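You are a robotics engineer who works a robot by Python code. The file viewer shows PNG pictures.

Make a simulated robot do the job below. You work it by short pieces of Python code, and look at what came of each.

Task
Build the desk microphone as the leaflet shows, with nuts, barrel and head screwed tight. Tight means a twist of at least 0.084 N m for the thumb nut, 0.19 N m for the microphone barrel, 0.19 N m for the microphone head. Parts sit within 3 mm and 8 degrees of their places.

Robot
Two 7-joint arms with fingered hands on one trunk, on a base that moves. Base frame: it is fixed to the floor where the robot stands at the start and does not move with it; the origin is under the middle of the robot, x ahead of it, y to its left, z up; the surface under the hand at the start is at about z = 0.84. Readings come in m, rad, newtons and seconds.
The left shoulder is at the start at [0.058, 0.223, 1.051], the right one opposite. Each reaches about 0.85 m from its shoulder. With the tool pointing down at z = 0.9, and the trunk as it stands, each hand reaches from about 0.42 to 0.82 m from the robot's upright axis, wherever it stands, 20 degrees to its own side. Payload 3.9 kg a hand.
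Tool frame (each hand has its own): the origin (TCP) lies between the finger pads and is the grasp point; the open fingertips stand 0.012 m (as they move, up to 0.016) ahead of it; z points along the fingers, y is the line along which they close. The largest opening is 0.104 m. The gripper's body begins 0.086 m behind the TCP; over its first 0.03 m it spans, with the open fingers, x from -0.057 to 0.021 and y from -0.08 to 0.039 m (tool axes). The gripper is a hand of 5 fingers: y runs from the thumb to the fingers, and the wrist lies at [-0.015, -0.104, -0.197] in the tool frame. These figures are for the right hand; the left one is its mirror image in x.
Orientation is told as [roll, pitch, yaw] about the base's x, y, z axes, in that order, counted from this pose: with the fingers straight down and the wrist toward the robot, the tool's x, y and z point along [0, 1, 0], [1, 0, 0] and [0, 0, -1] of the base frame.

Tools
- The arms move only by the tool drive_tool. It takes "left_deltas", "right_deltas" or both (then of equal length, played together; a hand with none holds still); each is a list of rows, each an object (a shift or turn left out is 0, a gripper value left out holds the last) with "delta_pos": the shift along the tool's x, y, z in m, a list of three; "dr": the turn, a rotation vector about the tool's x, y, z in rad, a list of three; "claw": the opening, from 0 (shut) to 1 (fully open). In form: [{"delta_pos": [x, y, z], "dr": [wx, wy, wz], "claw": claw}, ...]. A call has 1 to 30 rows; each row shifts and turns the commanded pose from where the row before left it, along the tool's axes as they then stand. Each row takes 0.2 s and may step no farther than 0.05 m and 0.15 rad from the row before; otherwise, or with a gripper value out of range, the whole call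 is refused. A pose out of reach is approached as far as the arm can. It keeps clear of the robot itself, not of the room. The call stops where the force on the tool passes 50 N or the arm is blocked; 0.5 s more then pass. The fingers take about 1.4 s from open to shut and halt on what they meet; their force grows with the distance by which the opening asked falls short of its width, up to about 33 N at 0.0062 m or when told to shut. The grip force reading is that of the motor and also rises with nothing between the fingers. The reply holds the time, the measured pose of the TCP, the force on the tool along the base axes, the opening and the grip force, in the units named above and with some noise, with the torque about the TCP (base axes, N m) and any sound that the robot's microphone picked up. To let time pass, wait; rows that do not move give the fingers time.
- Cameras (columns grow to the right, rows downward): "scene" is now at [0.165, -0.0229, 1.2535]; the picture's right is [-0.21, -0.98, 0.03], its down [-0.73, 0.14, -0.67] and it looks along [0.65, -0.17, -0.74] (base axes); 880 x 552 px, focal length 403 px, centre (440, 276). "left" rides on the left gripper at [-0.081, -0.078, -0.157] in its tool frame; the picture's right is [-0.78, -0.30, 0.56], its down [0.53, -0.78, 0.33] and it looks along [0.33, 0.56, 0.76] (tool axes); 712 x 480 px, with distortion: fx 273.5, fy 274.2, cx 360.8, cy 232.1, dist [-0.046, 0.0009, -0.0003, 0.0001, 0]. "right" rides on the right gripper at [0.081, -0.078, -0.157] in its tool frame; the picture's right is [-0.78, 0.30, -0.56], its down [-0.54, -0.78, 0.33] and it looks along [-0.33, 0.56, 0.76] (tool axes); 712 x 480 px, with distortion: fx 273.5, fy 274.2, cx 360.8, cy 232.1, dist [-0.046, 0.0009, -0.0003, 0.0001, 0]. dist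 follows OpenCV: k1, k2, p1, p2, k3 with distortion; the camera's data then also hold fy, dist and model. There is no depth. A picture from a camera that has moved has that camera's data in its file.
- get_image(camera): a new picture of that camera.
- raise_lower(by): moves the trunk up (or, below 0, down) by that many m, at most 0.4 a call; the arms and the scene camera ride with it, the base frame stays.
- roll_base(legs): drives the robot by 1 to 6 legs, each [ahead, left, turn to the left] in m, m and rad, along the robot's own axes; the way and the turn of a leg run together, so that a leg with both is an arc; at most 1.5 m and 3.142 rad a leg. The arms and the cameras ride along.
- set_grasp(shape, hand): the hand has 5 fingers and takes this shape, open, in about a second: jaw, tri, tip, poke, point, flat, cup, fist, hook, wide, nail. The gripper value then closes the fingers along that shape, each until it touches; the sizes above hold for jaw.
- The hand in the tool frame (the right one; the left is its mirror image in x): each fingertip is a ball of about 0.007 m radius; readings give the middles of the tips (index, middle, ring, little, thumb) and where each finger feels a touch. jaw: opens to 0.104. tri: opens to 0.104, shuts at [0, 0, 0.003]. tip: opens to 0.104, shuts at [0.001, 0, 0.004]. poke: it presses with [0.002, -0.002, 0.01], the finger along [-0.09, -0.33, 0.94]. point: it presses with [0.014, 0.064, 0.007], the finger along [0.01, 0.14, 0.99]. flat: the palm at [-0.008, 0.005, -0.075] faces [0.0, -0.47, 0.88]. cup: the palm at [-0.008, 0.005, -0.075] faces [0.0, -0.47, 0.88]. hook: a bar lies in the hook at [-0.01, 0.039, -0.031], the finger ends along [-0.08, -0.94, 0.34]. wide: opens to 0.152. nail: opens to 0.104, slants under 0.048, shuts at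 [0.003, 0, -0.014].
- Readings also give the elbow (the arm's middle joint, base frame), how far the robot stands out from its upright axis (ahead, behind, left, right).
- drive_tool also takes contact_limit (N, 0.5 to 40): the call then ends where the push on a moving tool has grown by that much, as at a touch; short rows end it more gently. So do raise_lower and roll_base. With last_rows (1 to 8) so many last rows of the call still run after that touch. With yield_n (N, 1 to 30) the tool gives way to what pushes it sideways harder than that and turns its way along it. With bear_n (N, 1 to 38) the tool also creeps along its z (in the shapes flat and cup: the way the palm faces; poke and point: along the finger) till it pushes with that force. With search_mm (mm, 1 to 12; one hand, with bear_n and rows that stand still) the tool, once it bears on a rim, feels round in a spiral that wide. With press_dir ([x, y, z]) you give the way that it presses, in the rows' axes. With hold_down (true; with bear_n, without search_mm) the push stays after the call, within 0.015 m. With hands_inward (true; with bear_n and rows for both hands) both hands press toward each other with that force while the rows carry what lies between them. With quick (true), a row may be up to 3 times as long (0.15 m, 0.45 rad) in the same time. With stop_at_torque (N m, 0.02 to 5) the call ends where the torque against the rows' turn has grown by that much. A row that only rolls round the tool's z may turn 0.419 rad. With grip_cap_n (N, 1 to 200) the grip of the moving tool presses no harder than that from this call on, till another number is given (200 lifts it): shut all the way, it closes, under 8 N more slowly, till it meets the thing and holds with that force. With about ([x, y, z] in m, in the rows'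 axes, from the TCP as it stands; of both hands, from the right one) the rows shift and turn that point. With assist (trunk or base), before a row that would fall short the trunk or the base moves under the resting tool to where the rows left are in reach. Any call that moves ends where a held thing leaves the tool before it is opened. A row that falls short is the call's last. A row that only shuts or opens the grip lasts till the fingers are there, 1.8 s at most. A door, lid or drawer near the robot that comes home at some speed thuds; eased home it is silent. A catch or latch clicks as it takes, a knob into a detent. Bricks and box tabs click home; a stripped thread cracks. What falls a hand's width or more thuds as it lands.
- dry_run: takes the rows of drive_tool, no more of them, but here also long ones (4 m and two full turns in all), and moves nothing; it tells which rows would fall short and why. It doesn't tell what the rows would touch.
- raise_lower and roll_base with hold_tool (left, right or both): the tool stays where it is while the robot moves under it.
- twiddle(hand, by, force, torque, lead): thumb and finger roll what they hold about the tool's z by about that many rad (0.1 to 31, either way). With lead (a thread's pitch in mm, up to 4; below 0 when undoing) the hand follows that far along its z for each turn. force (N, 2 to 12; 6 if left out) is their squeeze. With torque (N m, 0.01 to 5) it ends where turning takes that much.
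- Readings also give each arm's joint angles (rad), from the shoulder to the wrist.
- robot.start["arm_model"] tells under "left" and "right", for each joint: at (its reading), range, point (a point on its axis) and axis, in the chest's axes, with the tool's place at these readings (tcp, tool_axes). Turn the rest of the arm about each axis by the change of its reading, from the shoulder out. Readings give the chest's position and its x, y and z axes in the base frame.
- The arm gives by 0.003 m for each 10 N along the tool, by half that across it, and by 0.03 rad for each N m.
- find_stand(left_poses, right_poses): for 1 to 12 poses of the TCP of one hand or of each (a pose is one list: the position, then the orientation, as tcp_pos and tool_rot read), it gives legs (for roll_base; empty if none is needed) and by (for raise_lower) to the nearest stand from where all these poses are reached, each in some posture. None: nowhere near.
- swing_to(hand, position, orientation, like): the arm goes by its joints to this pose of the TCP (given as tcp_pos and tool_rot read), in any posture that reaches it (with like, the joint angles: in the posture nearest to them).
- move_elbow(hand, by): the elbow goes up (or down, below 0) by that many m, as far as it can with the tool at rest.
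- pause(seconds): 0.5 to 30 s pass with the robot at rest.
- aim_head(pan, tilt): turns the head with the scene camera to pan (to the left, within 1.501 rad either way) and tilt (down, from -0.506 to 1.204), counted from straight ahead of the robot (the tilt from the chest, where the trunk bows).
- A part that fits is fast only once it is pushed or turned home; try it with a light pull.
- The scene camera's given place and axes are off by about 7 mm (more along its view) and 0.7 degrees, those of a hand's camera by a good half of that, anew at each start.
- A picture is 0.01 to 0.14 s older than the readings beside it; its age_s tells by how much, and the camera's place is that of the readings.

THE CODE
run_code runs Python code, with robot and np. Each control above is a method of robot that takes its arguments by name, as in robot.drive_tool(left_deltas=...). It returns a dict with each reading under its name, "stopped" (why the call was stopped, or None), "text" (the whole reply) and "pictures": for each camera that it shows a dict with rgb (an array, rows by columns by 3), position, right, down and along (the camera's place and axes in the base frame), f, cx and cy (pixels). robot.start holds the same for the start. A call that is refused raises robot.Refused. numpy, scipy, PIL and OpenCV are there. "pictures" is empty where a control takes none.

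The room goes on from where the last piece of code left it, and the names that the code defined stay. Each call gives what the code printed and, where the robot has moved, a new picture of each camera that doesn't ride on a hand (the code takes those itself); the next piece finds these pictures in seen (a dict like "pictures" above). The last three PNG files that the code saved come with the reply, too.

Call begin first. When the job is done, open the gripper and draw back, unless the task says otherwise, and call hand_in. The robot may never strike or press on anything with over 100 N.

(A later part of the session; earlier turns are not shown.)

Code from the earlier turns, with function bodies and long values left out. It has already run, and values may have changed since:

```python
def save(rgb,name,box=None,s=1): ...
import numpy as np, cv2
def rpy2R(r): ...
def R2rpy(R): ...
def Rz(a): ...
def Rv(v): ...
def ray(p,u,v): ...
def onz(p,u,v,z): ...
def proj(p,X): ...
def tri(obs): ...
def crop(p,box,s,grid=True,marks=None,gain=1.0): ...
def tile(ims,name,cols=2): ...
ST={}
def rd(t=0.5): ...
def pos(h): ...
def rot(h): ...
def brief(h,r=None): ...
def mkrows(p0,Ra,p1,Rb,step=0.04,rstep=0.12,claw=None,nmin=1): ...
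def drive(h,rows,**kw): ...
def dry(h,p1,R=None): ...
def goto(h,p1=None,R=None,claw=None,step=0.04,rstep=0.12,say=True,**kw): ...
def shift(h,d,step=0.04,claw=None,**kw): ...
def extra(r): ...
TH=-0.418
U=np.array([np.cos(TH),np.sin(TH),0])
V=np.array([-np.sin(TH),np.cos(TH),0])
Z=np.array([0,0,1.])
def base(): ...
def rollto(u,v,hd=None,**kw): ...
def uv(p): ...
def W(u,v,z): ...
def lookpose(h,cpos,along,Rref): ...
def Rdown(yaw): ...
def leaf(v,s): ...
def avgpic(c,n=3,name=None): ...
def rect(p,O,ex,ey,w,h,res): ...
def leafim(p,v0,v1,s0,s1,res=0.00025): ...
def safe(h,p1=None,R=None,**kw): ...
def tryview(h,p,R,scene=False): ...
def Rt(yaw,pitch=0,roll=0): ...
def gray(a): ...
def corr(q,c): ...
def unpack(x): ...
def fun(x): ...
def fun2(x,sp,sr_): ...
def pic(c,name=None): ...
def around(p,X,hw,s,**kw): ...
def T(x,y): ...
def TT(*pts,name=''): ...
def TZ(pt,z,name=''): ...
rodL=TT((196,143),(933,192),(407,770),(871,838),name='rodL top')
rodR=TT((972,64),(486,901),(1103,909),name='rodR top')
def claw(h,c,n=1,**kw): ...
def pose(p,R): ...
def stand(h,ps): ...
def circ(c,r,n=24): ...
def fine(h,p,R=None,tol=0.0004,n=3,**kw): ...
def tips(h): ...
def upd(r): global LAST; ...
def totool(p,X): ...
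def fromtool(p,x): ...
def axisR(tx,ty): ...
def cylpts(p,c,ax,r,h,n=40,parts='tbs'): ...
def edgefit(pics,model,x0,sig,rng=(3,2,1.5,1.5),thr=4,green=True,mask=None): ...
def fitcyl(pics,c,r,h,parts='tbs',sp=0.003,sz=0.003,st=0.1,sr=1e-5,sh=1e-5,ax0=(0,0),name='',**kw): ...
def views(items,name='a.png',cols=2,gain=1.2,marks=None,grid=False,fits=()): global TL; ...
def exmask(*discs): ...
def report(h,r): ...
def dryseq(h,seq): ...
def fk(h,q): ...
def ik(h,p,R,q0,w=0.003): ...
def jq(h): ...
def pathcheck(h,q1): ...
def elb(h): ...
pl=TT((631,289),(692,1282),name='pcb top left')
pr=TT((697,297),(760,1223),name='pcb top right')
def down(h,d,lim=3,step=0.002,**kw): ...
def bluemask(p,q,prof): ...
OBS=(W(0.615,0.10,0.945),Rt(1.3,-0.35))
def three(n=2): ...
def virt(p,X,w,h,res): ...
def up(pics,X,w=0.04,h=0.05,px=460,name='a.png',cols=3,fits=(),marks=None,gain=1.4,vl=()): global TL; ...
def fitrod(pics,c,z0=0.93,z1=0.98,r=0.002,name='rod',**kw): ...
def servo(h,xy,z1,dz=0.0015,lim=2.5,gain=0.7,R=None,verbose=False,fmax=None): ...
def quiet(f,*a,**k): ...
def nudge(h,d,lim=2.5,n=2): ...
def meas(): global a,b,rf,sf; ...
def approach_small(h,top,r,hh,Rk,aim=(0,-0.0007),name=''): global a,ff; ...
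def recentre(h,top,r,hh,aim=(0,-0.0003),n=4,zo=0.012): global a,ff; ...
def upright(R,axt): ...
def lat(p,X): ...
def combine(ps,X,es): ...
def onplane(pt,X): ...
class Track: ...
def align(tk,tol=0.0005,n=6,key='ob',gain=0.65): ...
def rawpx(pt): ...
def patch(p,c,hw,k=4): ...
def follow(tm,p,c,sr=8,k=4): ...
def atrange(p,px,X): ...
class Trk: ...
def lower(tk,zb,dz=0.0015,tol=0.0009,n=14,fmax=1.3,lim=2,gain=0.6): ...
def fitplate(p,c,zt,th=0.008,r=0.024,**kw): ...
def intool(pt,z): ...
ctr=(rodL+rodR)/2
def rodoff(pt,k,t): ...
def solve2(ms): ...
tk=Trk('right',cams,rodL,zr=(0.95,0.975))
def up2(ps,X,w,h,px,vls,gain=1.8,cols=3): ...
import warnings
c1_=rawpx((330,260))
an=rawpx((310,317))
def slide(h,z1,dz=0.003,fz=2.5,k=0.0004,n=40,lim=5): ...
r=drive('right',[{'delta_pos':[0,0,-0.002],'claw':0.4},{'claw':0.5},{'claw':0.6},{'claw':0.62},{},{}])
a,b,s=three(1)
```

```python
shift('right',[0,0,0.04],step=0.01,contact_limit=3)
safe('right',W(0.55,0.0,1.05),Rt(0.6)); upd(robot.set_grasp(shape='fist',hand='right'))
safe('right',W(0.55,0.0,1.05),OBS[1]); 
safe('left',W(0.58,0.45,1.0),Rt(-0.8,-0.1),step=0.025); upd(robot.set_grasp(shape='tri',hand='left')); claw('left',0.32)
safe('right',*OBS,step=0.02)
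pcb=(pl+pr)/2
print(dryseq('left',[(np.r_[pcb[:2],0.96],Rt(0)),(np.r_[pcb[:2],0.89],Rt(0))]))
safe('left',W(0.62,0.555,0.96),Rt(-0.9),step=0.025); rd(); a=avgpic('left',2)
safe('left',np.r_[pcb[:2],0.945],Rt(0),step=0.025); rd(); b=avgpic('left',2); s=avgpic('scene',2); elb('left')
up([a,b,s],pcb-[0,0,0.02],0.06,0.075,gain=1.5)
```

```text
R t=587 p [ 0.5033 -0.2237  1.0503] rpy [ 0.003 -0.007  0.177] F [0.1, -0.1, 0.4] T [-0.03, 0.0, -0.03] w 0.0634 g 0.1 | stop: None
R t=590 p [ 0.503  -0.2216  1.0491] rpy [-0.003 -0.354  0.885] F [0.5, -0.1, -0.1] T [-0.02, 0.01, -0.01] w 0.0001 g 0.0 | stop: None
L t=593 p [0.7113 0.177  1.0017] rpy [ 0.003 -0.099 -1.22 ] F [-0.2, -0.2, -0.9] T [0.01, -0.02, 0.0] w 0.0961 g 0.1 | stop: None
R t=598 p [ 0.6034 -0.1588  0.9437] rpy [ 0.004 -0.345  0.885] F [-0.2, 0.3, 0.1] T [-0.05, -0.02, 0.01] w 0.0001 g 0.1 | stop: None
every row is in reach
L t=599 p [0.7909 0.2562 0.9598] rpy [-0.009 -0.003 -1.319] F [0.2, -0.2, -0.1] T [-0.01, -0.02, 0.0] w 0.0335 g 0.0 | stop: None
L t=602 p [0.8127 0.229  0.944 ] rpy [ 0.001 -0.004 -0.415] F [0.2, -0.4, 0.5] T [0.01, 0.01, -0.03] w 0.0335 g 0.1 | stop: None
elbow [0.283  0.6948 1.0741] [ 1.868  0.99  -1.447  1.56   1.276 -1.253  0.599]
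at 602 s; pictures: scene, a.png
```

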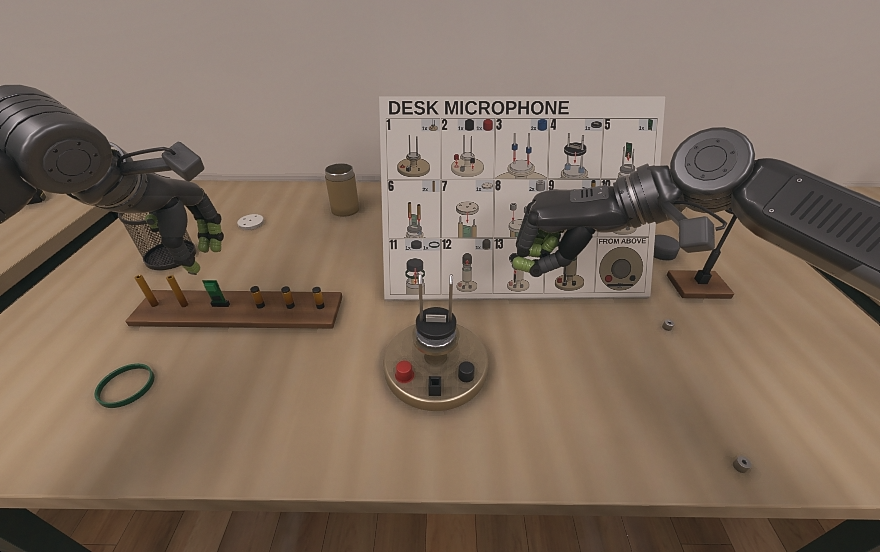

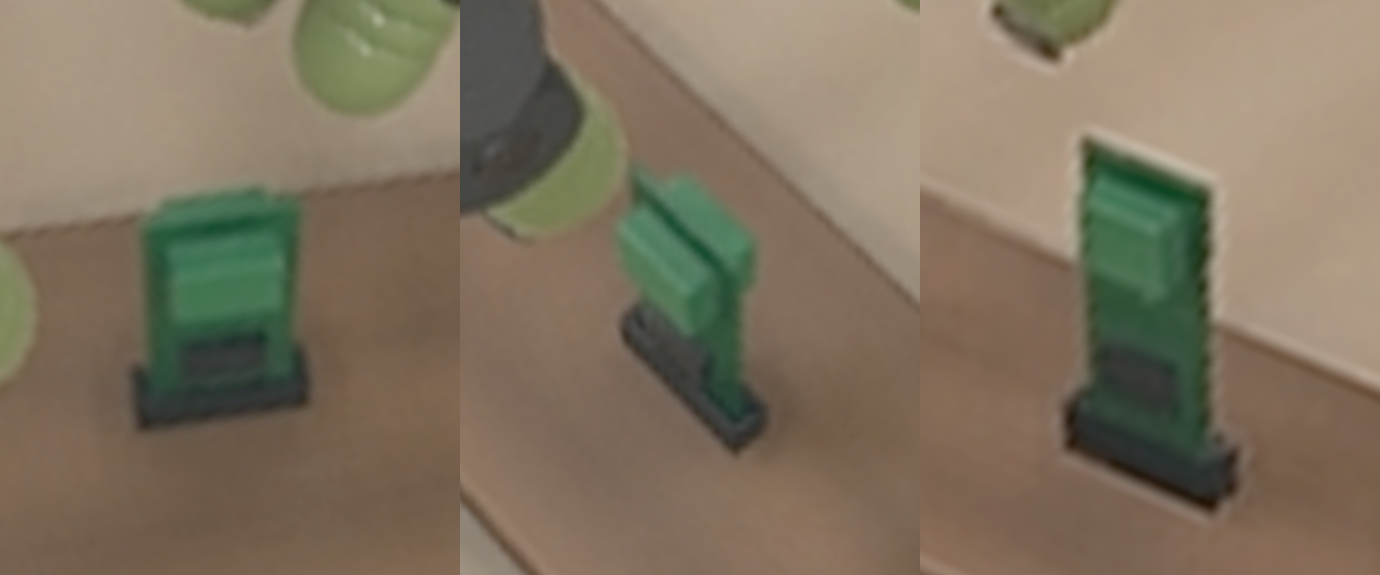

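```python
pl=TT((143,222),(634,170),(1087,138),name='top left'); pr=TT((298,199),(733,277),(1212,188),name='top right')
TT((172,322),(1088,268),name='block bottom left front'); TT((283,308),(690,335),(1160,300),name='block bottom right front'); TT((172,258),(618,228),(1090,195),name='block top left front')
k1=TT((140,428),(627,340),(1068,443),name='sock l'); k2=TT((308,402),(738,452),(1217,510),name='sock r')
print(uv(pl-pr),uv(k1-k2))
```

```text
top left [0.6467 0.5502 0.8999] [0.0006, 0.0009, 0.0007]
top right [0.6461 0.5306 0.9002] [0.001, 0.0013, 0.0011]
block bottom left front [0.6432 0.548  0.8825] [0.0008, 0.0008]
block bottom right front [0.641  0.534  0.8846] [0.0004, 0.0004, 0.0004]
block top left front [0.6425 0.5471 0.8952] [0.0014, 0.0016, 0.0007]
sock l [0.6455 0.5527 0.8505] [0.0006, 0.0007, 0.0006]
sock r [0.6456 0.5285 0.8502] [0.0006, 0.0004, 0.0006]
[ 0.0006  0.0196 -0.0003] [-0.0001  0.0243  0.0004]
at 602 s; pictures: none, as the robot has not moved
```

```python
pcb=W(0.647,0.5405,0.900); Rk=Rt(-0.02)
goto('left',np.r_[pcb[:2],0.905],Rk,step=0.01,contact_limit=3,say=False)
fine('left',np.r_[pcb[:2],0.8935],Rk,step=0.005,tol=0.001,n=2,contact_limit=3); a=avgpic('left',2); s=avgpic('scene',2)
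up([a,s],pcb-[0,0,0.015],0.06,0.06,gain=1.5,marks=[pcb+0.01*V,pcb-0.01*V,fromtool(a,[0,0,-0.0065])])
```

```text
L t=607 p [0.8084 0.2301 0.8923] rpy [ 0.002  0.004 -0.436] F [-0.7, 0.1, -0.3] T [0.04, 0.0, 0.03] w 0.0335 g 0.2 | stop: None
at 607 s; pictures: scene, a.png
```

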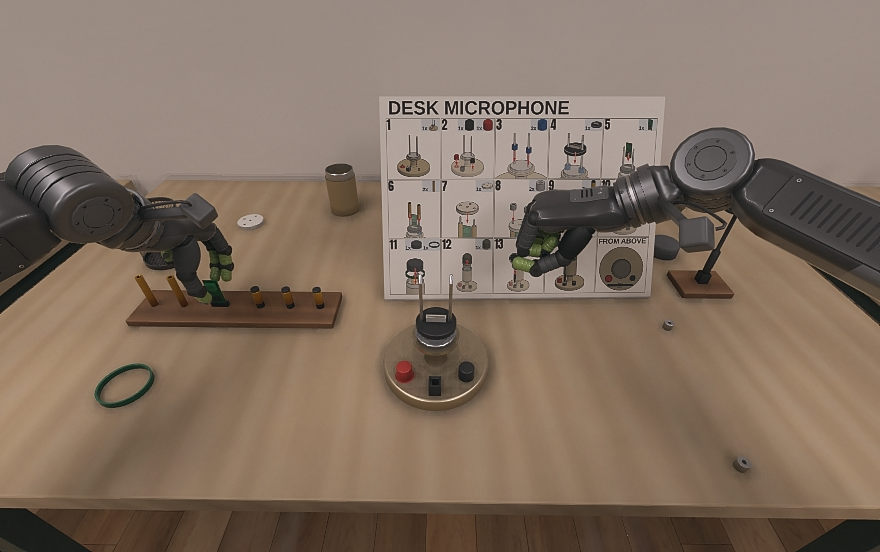

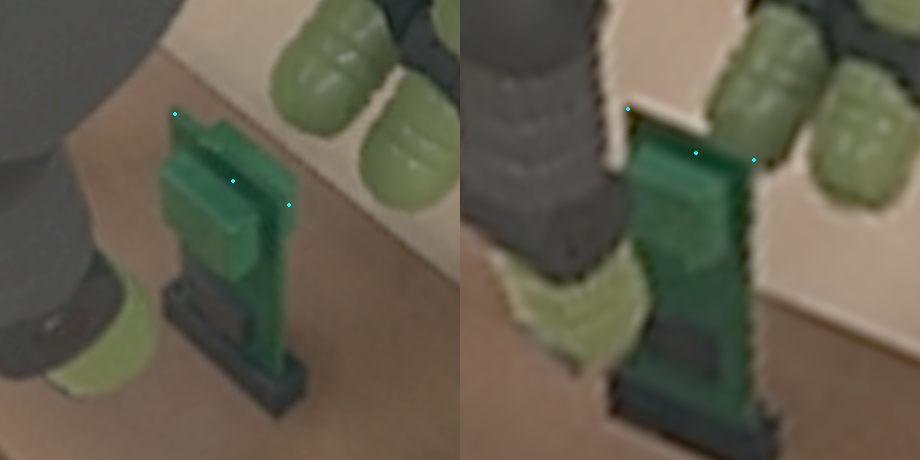

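```python
for i in range(3):
    e=np.r_[pcb[:2],0.8935]-pos('left')-0.0005*V
    if np.linalg.norm(e[:2])<0.0007: break
    nudge('left',0.8*e)
print(uv(pos('left')))
claw('left',0,grip_cap_n=12); rd(); tips('left'); brief('left'); print(uv(np.array(ST['left_mean force'])))
a=avgpic('left',2); z0=pos('left')[2]
r=shift('left',[0,0,0.016],step=0.002,contact_limit=7); report('left',r); tips('left')
b=avgpic('left',2); s=avgpic('scene',2)
up([a,b,s],pcb-[0,0,0.01],0.07,0.08,gain=1.5)
```

```text
[0.6468 0.5391 0.8953]
tips [[-9.8, 8.0, 3.9], [7.7, 9.9, 3.6], [-0.4, -10.9, 2.9]] w 0.0055 g 11.5 ['left_touch: [[-0.0042, 0.0056, 0.0042], [0.0084, 0.0058, 0.004], -, -, [0.0001, -0.0063, 0.0029]]']
L t=613 p [0.8097 0.2299 0.8952] rpy [ 0.002  0.001 -0.438] F [-1.1, -0.9, 1.3] T [-0.01, -0.01, -0.07] w 0.0055 g 11.5 | stop: None
[-0.0813 -0.2112  0.05  ]
None []
at [0.6473 0.5391 0.9085] rpy [ 0.002  0.001 -0.436] F [ 0.3  0.  -0.1] w 0.0061 g 8.1
tips [[-8.3, 7.8, 4.6], [8.1, 9.3, 3.5], [-1.7, -10.6, 3.0]] w 0.0061 g 8.1 ['left_touch: [[-0.0057, 0.0046, 0.0042], [0.007, 0.0035, 0.0037], -, -, [-0.0004, -0.0054, 0.0023]]']
at 615 s; pictures: scene, a.png
```

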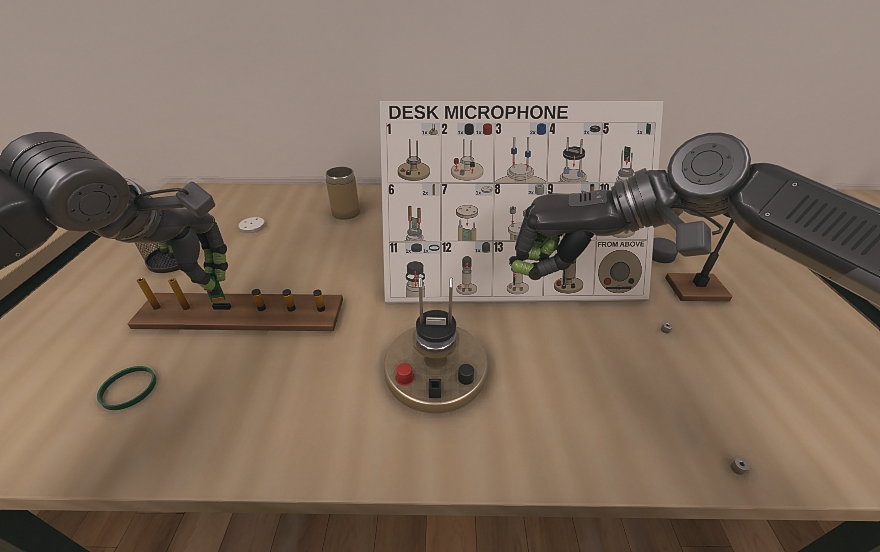

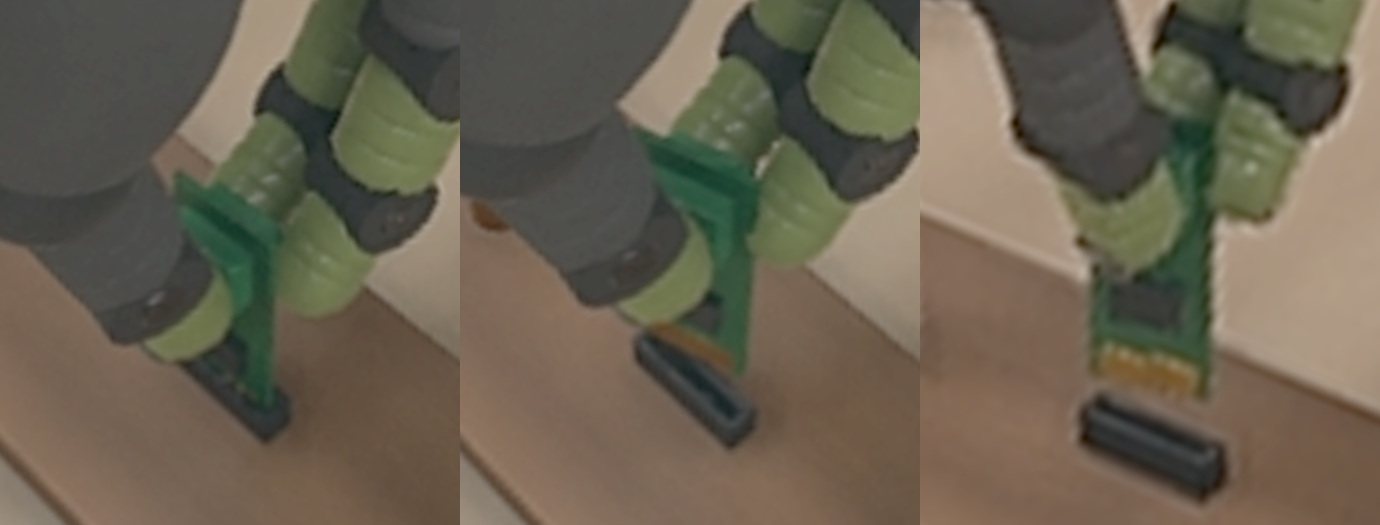

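```python
br_=TT((745,375),(1212,402),name='bottom right'); tr_=TT((760,180),(1212,120),name='top right'); bl_=TT((650,325),(1090,372),name='bottom left')
print(totool(b,br_),totool(b,tr_),totool(b,bl_))
safe('left',np.r_[pos('left')[:2],1.0],step=0.015,say=False); tips('left')
safe('left',W(0.56,0.36,1.065),Rt(-0.2),step=0.025,say=False)
safe('left',np.r_[ctr[:2],1.062],Rt(-0.2),step=0.02); rd(); tips('left')
a,b,s=three()
up([a,b,s],np.r_[ctr[:2],1.035],0.06,0.09,gain=1.5)
```

```text
bottom right [0.6488 0.5298 0.8674] [0.0002, 0.0002]
top right [0.6493 0.5303 0.9184] [0.0005, 0.0005]
bottom left [0.6435 0.5482 0.868 ] [0.0012, 0.0012]
[-0.0093  0.0017  0.0411] [-0.0087  0.0022 -0.0099] [ 0.009  -0.0039  0.0405]
tips [[-8.3, 7.8, 4.6], [9.1, 9.7, 3.8], [0.1, -10.4, 1.7]] w 0.0055 g 11.4 ['left_touch: [[-0.0072, 0.0042, 0.0019], [0.0085, 0.005, 0.0039], -, -, [0.0008, -0.0051, 0.0019]]', "left joints allow a turn about the tool's z of: [1.571, -2.094]"]
L t=622 p [ 0.5854 -0.0209  1.0607] rpy [-0.001  0.    -0.619] F [0.1, 0.3, -1.4] T [-0.04, 0.03, 0.0] w 0.0047 g 11.9 | stop: None
tips [[-8.8, 8.4, 3.8], [9.1, 9.7, 3.8], [-0.1, -11.4, 3.0]] w 0.0052 g 11.8 ['left_touch: [[-0.0078, 0.0021, 0.0042], [0.0074, 0.0044, 0.0037], -, -, [0.0003, -0.0057, 0.0029]]']
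at 623 s; pictures: scene, a.png
```

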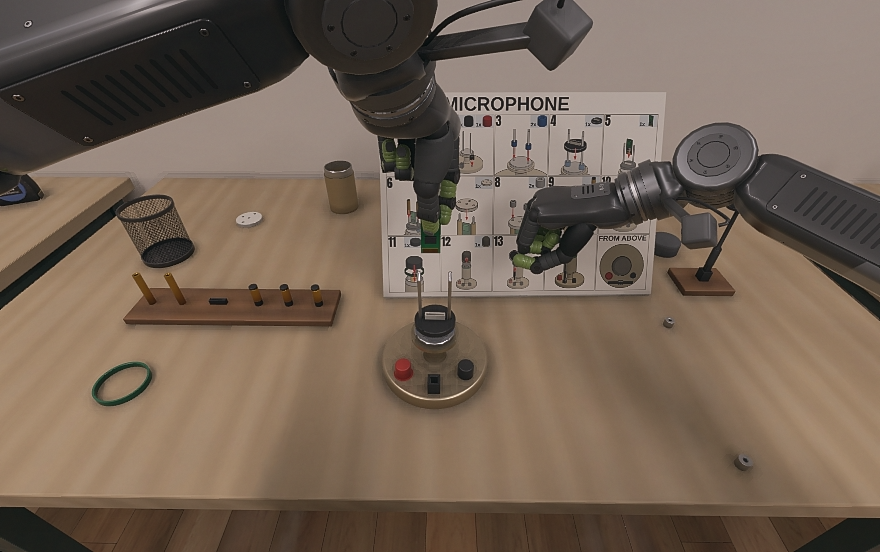

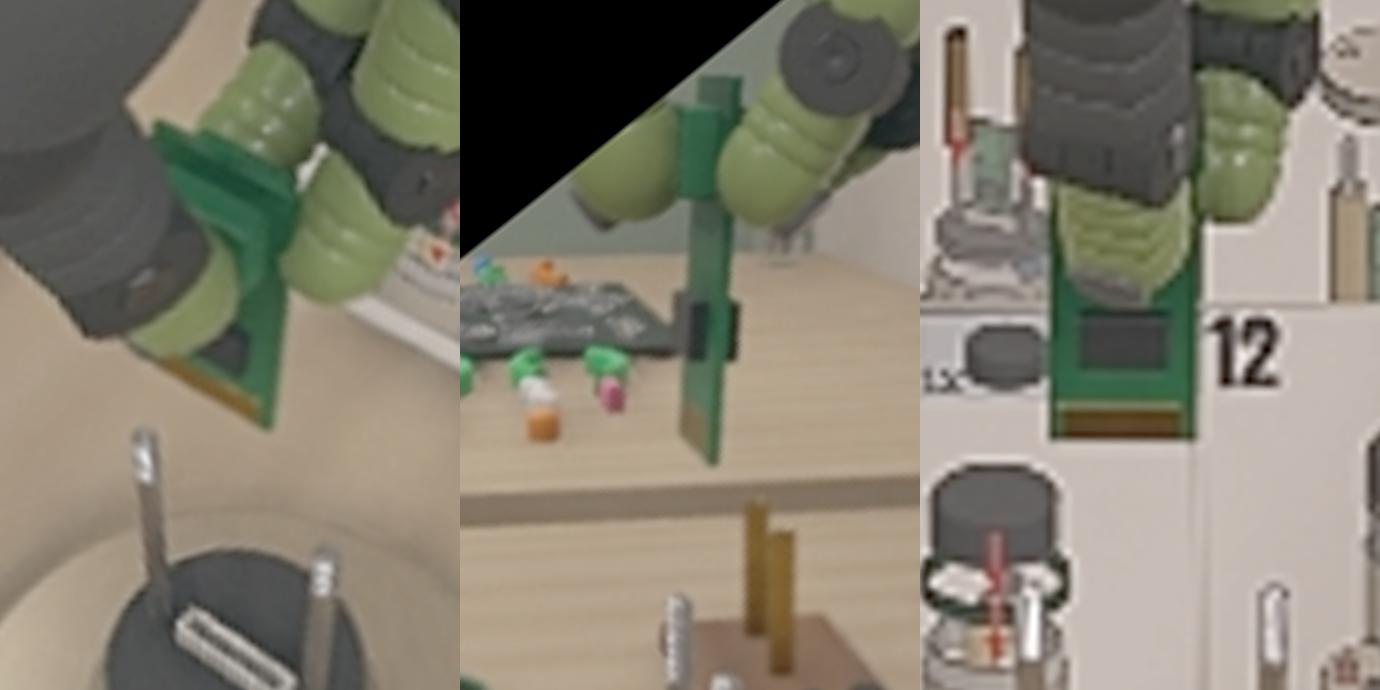

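```python
br_=TT((272,430),(713,464),(1196,438),name='br'); bl_=TT((685,432),(1051,439),name='bl'); tr_=TT((297,205),(737,76),name='tr'); tl_=TT((155,122),(703,76),name='tl')
ex_=(bl_-br_)+(tl_-tr_); ez_=(tr_-br_)+(tl_-bl_); ez_/=np.linalg.norm(ez_); ex_-=ez_*(ex_@ez_); ex_/=np.linalg.norm(ex_); print('along',uv(ex_),'up',uv(ez_),uv(bl_-br_),uv(tl_-tr_))
Bcur=np.stack([ex_,np.cross(ez_,ex_),ez_],1); dr_=(rodL-rodR)*[1,1,0]; dr_/=np.linalg.norm(dr_)
Bdes=np.stack([dr_,np.cross(Z,dr_),Z],1)
Rk=Bdes@Bcur.T@rot('left'); print(R2rpy(Rk)-[0,0,TH]); boff=totool(a,(bl_+br_)/2); print(boff)
fine('left',np.r_[ctr[:2],1.003]-Rk@boff,Rk,step=0.006,tol=0.001,n=2,contact_limit=3)
a,b,s=three()
up([a,b,s],np.r_[ctr[:2],1.015],0.06,0.09,gain=1.5,vl=[rodL,rodR])
```

```text
br [0.5433 0.2103 1.0199] [0.001, 0.0011, 0.0005]
bl [0.5437 0.2301 1.02  ] [0.0009, 0.0009]
tr [0.5456 0.2089 1.0691] [0.0013, 0.0013]
tl [0.5457 0.229  1.0694] [0.0009, 0.0009]
along [0.0136 0.9996 0.0245] up [ 0.0445 -0.0251  0.9987] [0.0004 0.0198 0.0001] [0.0001 0.0201 0.0003]
[-0.0177 -0.0507 -0.2031]
[ 0.0029 -0.0008  0.0415]
L t=625 p [ 0.5813 -0.0232  1.0437] rpy [-0.022 -0.058 -0.619] F [-0.4, 0.6, -0.5] T [0.0, 0.0, 0.0] w 0.0052 g 11.4 | stop: None
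at 625 s; pictures: scene, a.png
```

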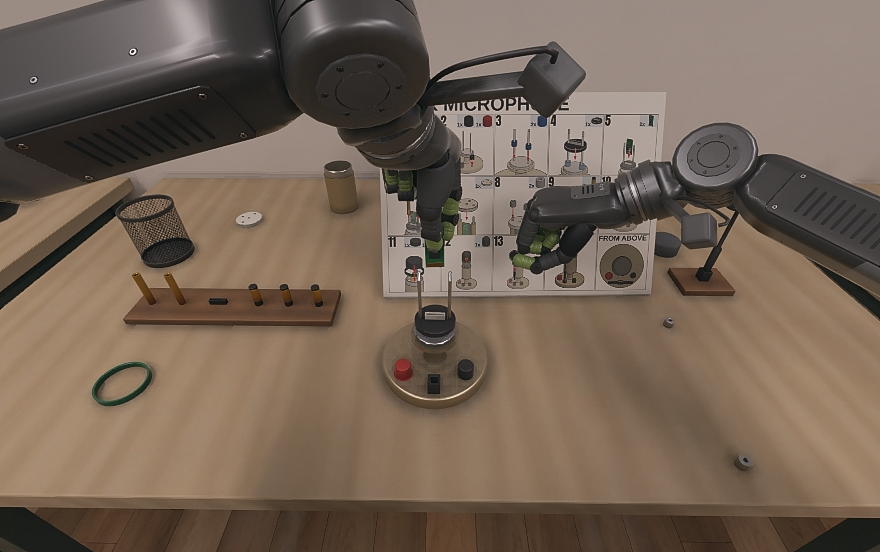

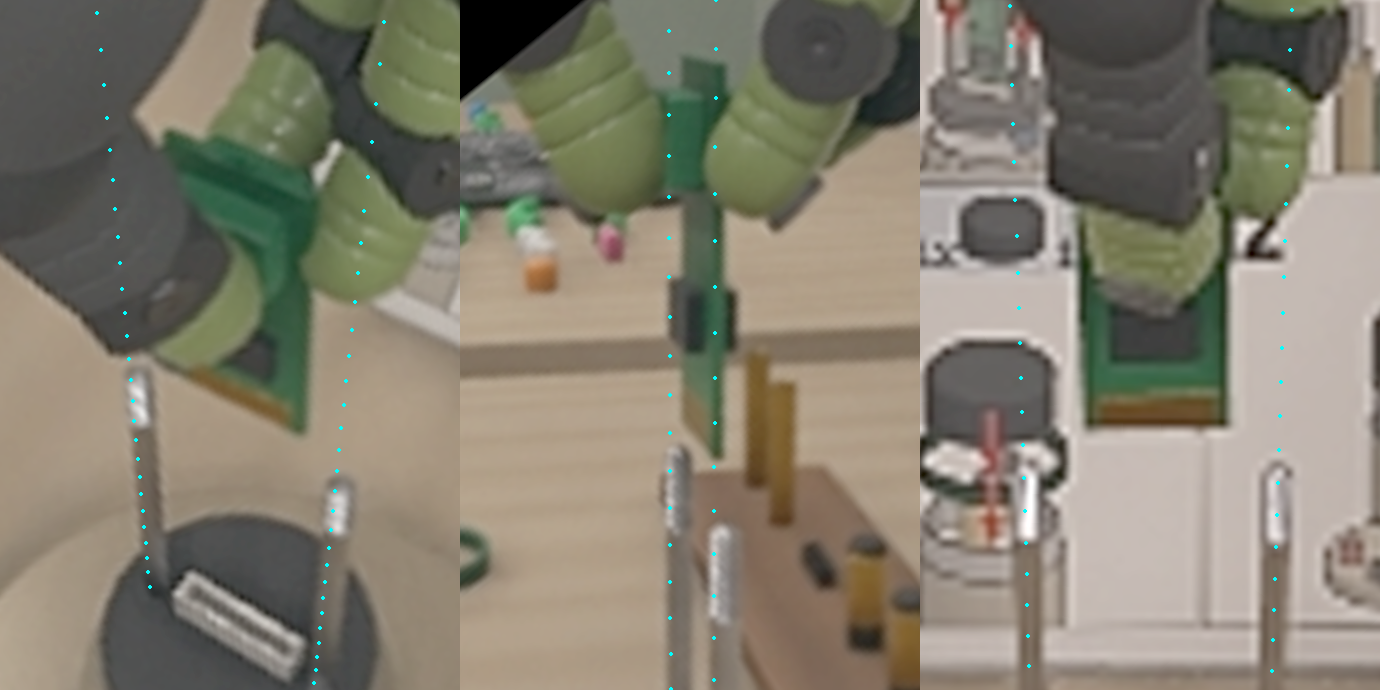

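```python
goto('left',np.r_[ctr[:2],0.96]-Rk@boff+0.0005*V,Rk,step=0.006,contact_limit=3,say=False)
fine('left',np.r_[ctr[:2],0.939]-Rk@boff+0.0005*V+0.0007*U,Rk,step=0.004,tol=0.001,n=2,contact_limit=3); tips('left')
a,b,s=three()
up([a,b,s],np.r_[ctr[:2],0.937],0.042,0.05,gain=1.5)
```

```text
L t=631 p [ 0.5819 -0.0231  0.9799] rpy [-0.018 -0.054 -0.619] F [-0.4, 0.3, 0.1] T [-0.01, -0.02, -0.02] w 0.005 g 12.3 | stop: None
tips [[-8.3, 8.4, 4.1], [8.9, 9.4, 3.7], [-0.8, -11.3, 2.9]] w 0.005 g 12.3 ['left_touch: [[-0.0075, 0.0019, 0.0037], [0.0073, 0.0049, 0.0042], -, -, [0.001, -0.0062, 0.004]]']
at 631 s; pictures: scene, a.png
```

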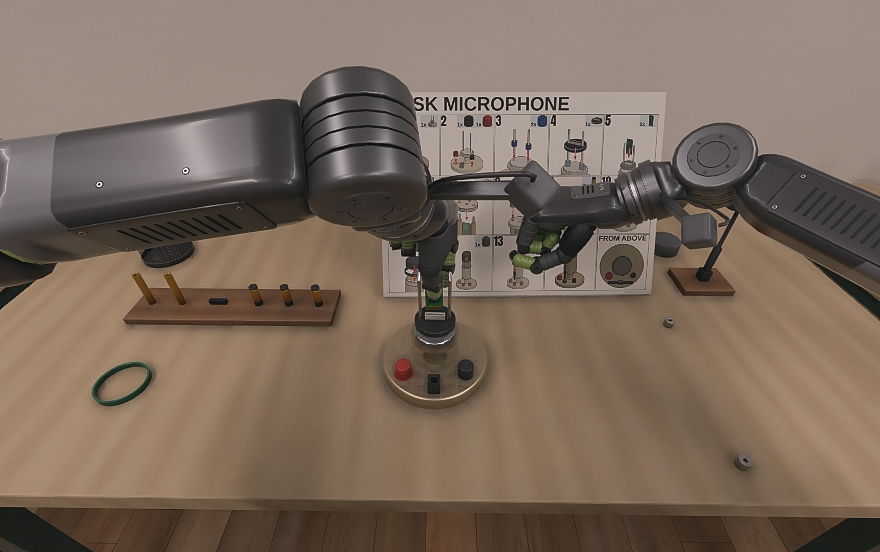

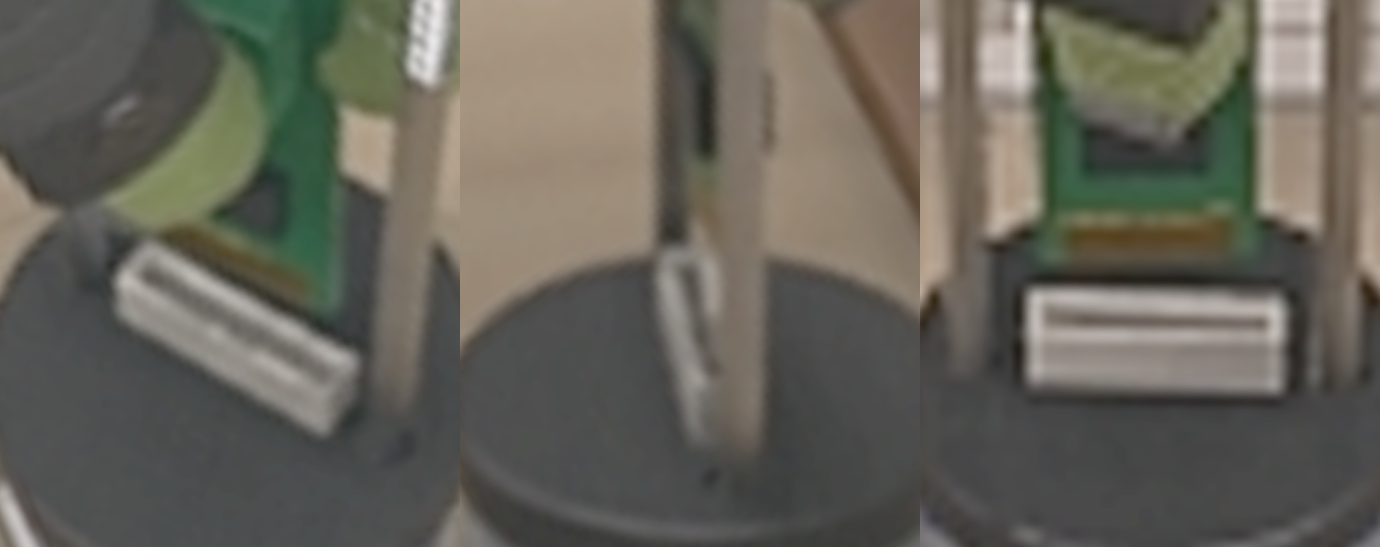

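```python
nudge('left',-0.0009*U-0.0006*V-0.003*Z); print(uv(pos('left')))
a,b,s=three()
up([a,b,s],np.r_[ctr[:2],0.935],0.036,0.036,gain=1.5)
```

```text
[0.5409 0.2158 0.9762]
at 632 s; pictures: scene, a.png
```

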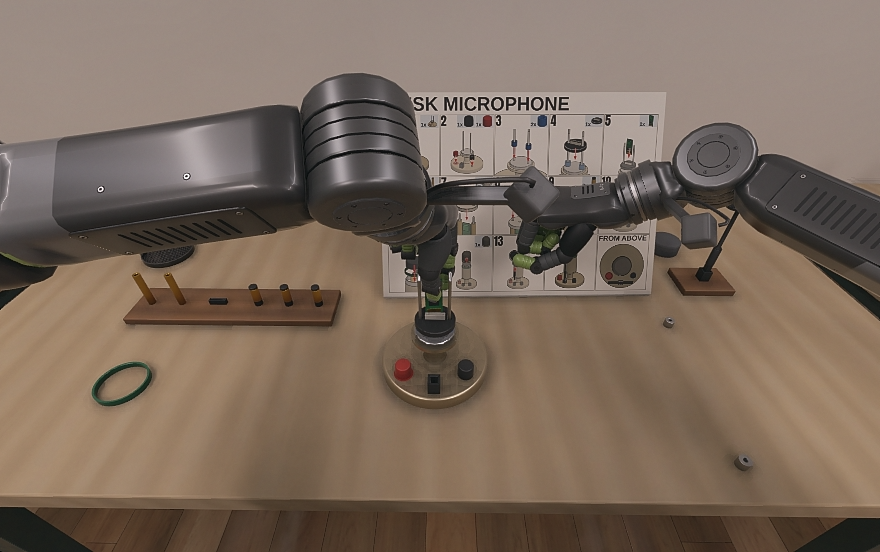

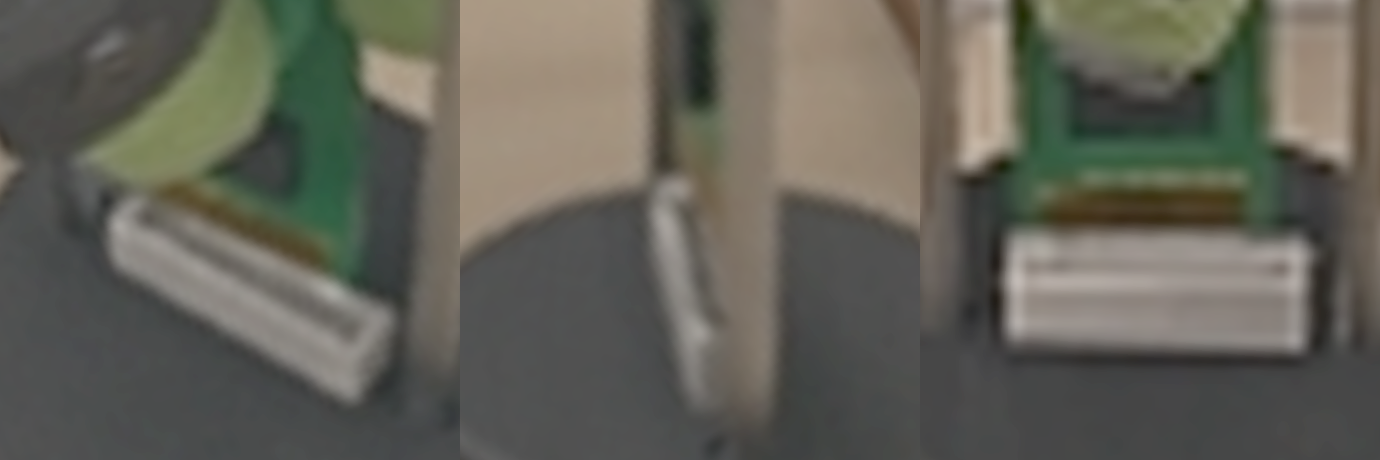

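```python
nudge('left',-0.0004*U-0.0009*V); print(uv(pos('left')))
down('left',0.006,2.5,step=0.001)
a,b,s=three()
up([a,b,s],np.r_[ctr[:2],0.935],0.036,0.036,gain=1.5)
```

```text
[0.5419 0.2143 0.9766]
down: [0.5408 0.215  0.9714] F [1.6 2.2 0.3] w 0.0057 stop: None []
at 636 s; pictures: scene, a.png
```

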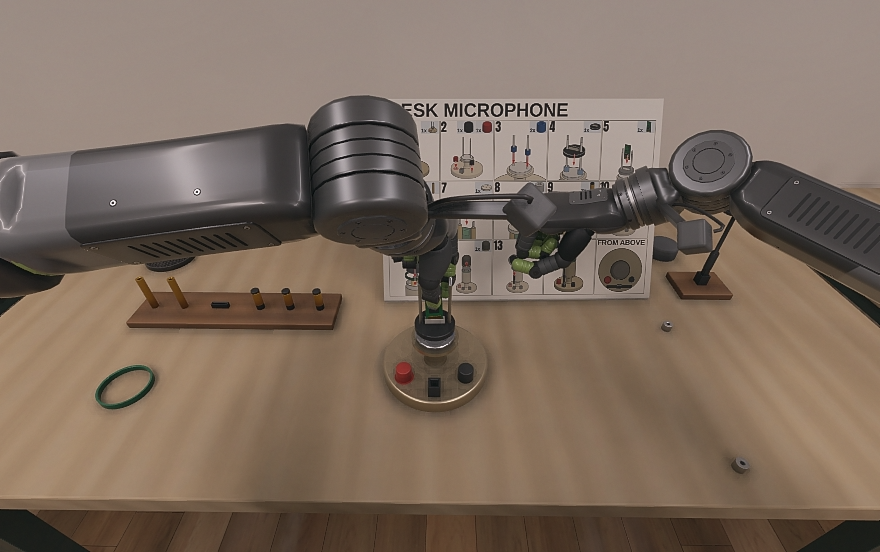

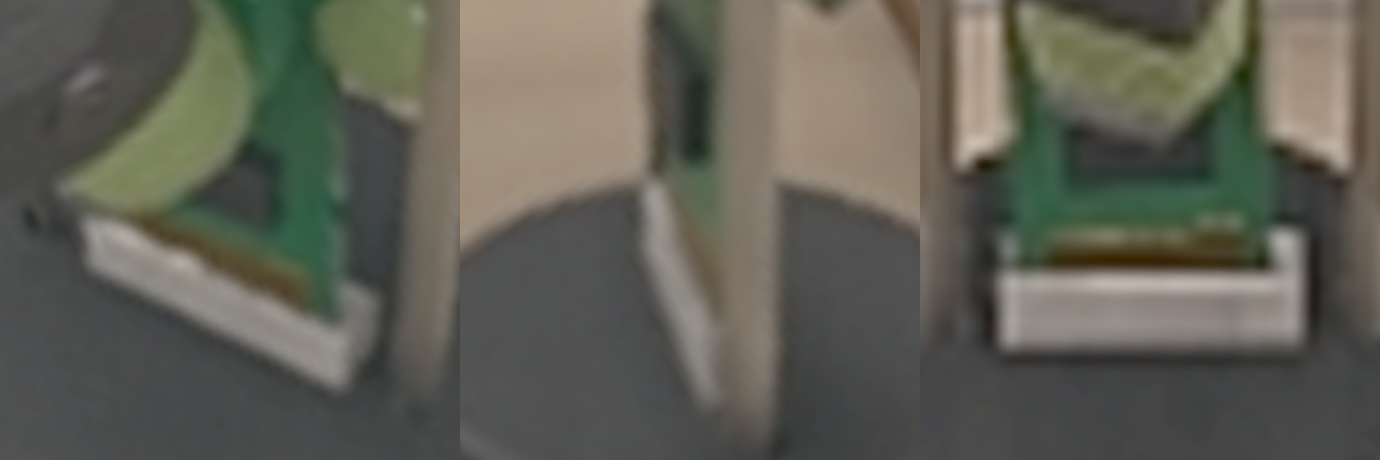

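```python
nudge('left',-0.0008*V,lim=3); print(uv(pos('left')),uv(np.array(ST['left_mean force']))); tips('left')
r=drive('left',[{}]*3,bear_n=8,search_mm=2); report('left',r); tips('left')
a,b,s=three()
up([a,b,s],np.r_[ctr[:2],0.955],0.06,0.08,gain=1.5,vl=[rodL,rodR])
```

```text
[0.5407 0.2144 0.9712] [2.0717 1.9378 0.92  ]
tips [[-9.6, 7.8, 4.4], [9.0, 9.9, 4.0], [-0.3, -10.1, 2.8]] w 0.0055 g 11.7 ['left_touch: [[-0.0102, 0.0044, 0.0033], [0.0083, 0.0048, 0.0041], -, -, [0.001, -0.0054, 0.003]]']
None []
at [0.5408 0.2162 0.9671] rpy [-0.017 -0.043 -0.63 ] F [ 1.  -0.7  1.8] w 0.0056 g 11.4
tips [[-9.6, 7.8, 4.4], [9.0, 9.9, 4.0], [-0.2, -9.7, 2.0]] w 0.0056 g 11.4 ['left_touch: [[-0.0064, 0.0037, 0.004], [0.0088, 0.0058, 0.004], -, -, [0.0014, -0.0044, 0.0028]]']
at 655 s; pictures: scene, a.png
```

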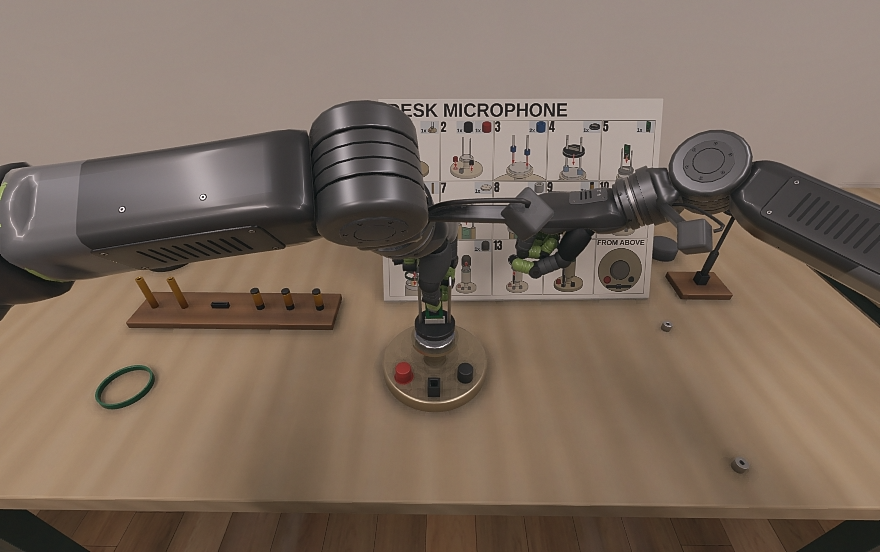

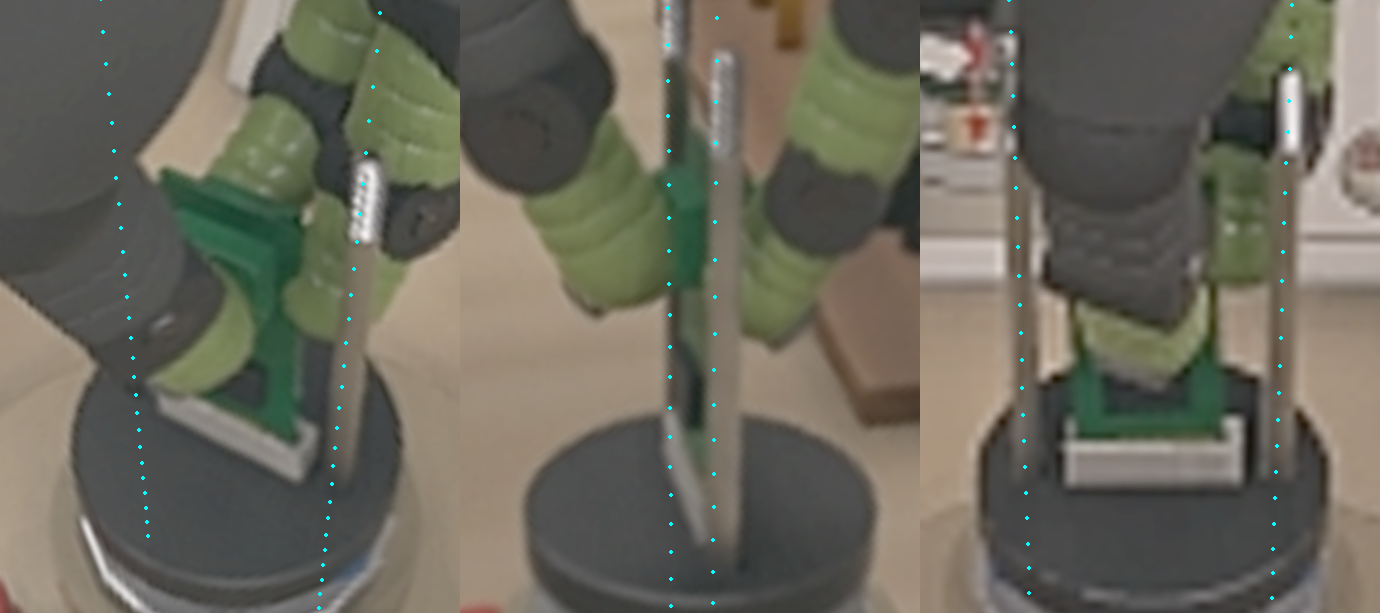

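```python
nudge('left',-0.0012*V+0.0005*U,lim=4); print(uv(pos('left')),uv(np.array(ST['left_mean force'])))
r=drive('left',[{}]*10,bear_n=13,grip_cap_n=16); report('left',r); tips('left')
a,b,s=three()
up([a,b,s],np.r_[ctr[:2],0.955],0.06,0.08,gain=1.5,vl=[rodL,rodR])
```

```text
[0.5424 0.215  0.9668] [-0.2122 -0.0396  2.36  ]
None []
at [0.5424 0.2138 0.965 ] rpy [-0.017 -0.048 -0.632] F [ 0.3 -0.1 13.3] w 0.0068 g 15.9
tips [[-8.0, 6.2, 3.1], [10.7, 10.5, 4.5], [1.2, -8.9, 2.3]] w 0.0068 g 15.9 ['left_touch: [[-0.0065, 0.0041, 0.0033], [0.0102, 0.006, 0.0035], -, -, [0.0025, -0.0045, 0.0011]]']
at 659 s; pictures: scene, a.png
```

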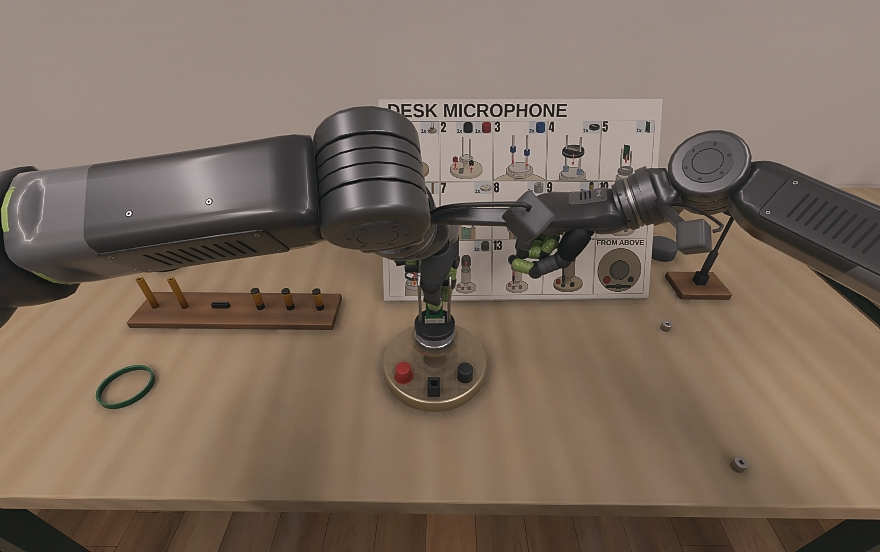

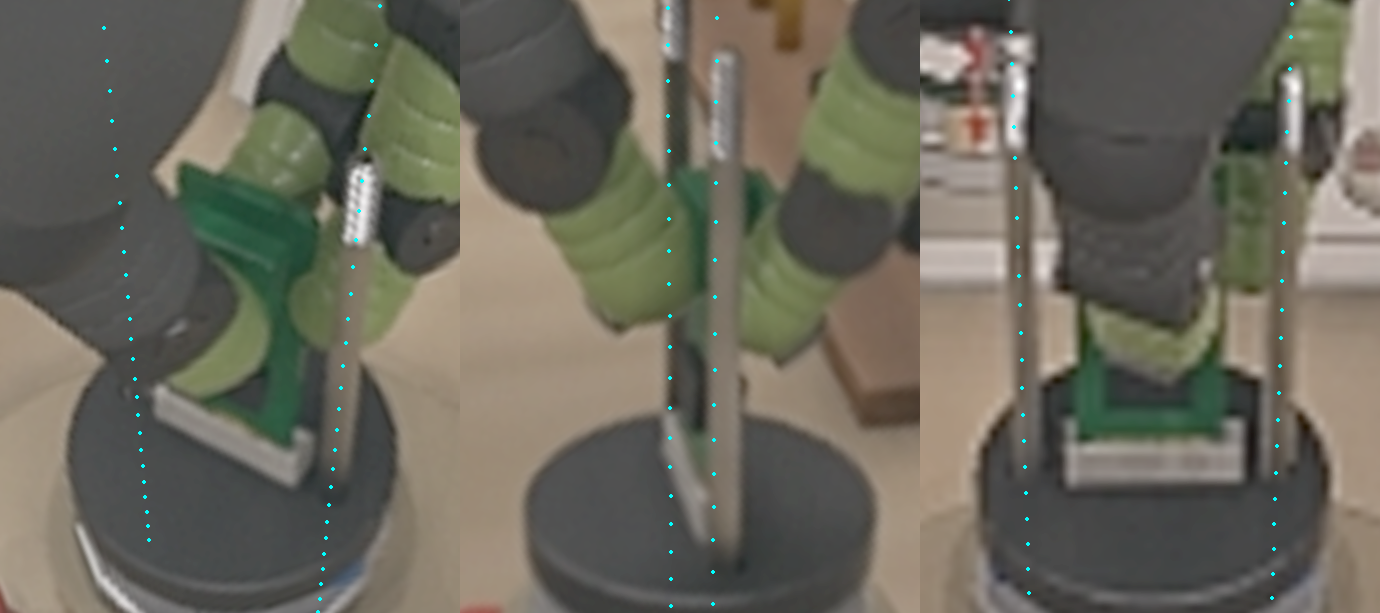

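```python
nudge('left',[0,0,0.0025],lim=20); print(uv(np.array(ST['left_mean force'])))
claw('left',0.3); rd(); print(uv(np.array(ST['left_mean force'])))
shift('left',[0,0,0.05],step=0.005,contact_limit=4); print(ST['stopped'])
safe('left',W(0.55,0.30,1.03),Rt(-0.5),step=0.02); rd()
a,b,s=three()
up([a,b,s],np.r_[ctr[:2],0.955],0.06,0.085,gain=1.5)
```

```text
[ 0.7673 -1.4318  9.17  ]
[-0.3238  0.3595  0.07  ]
None
L t=668 p [0.6245 0.0518 1.0323] rpy [ 0.004  0.003 -0.918] F [0.4, -0.3, -0.6] T [0.02, 0.01, 0.01] w 0.0303 g 0.1 | stop: None
at 668 s; pictures: scene, a.png
```

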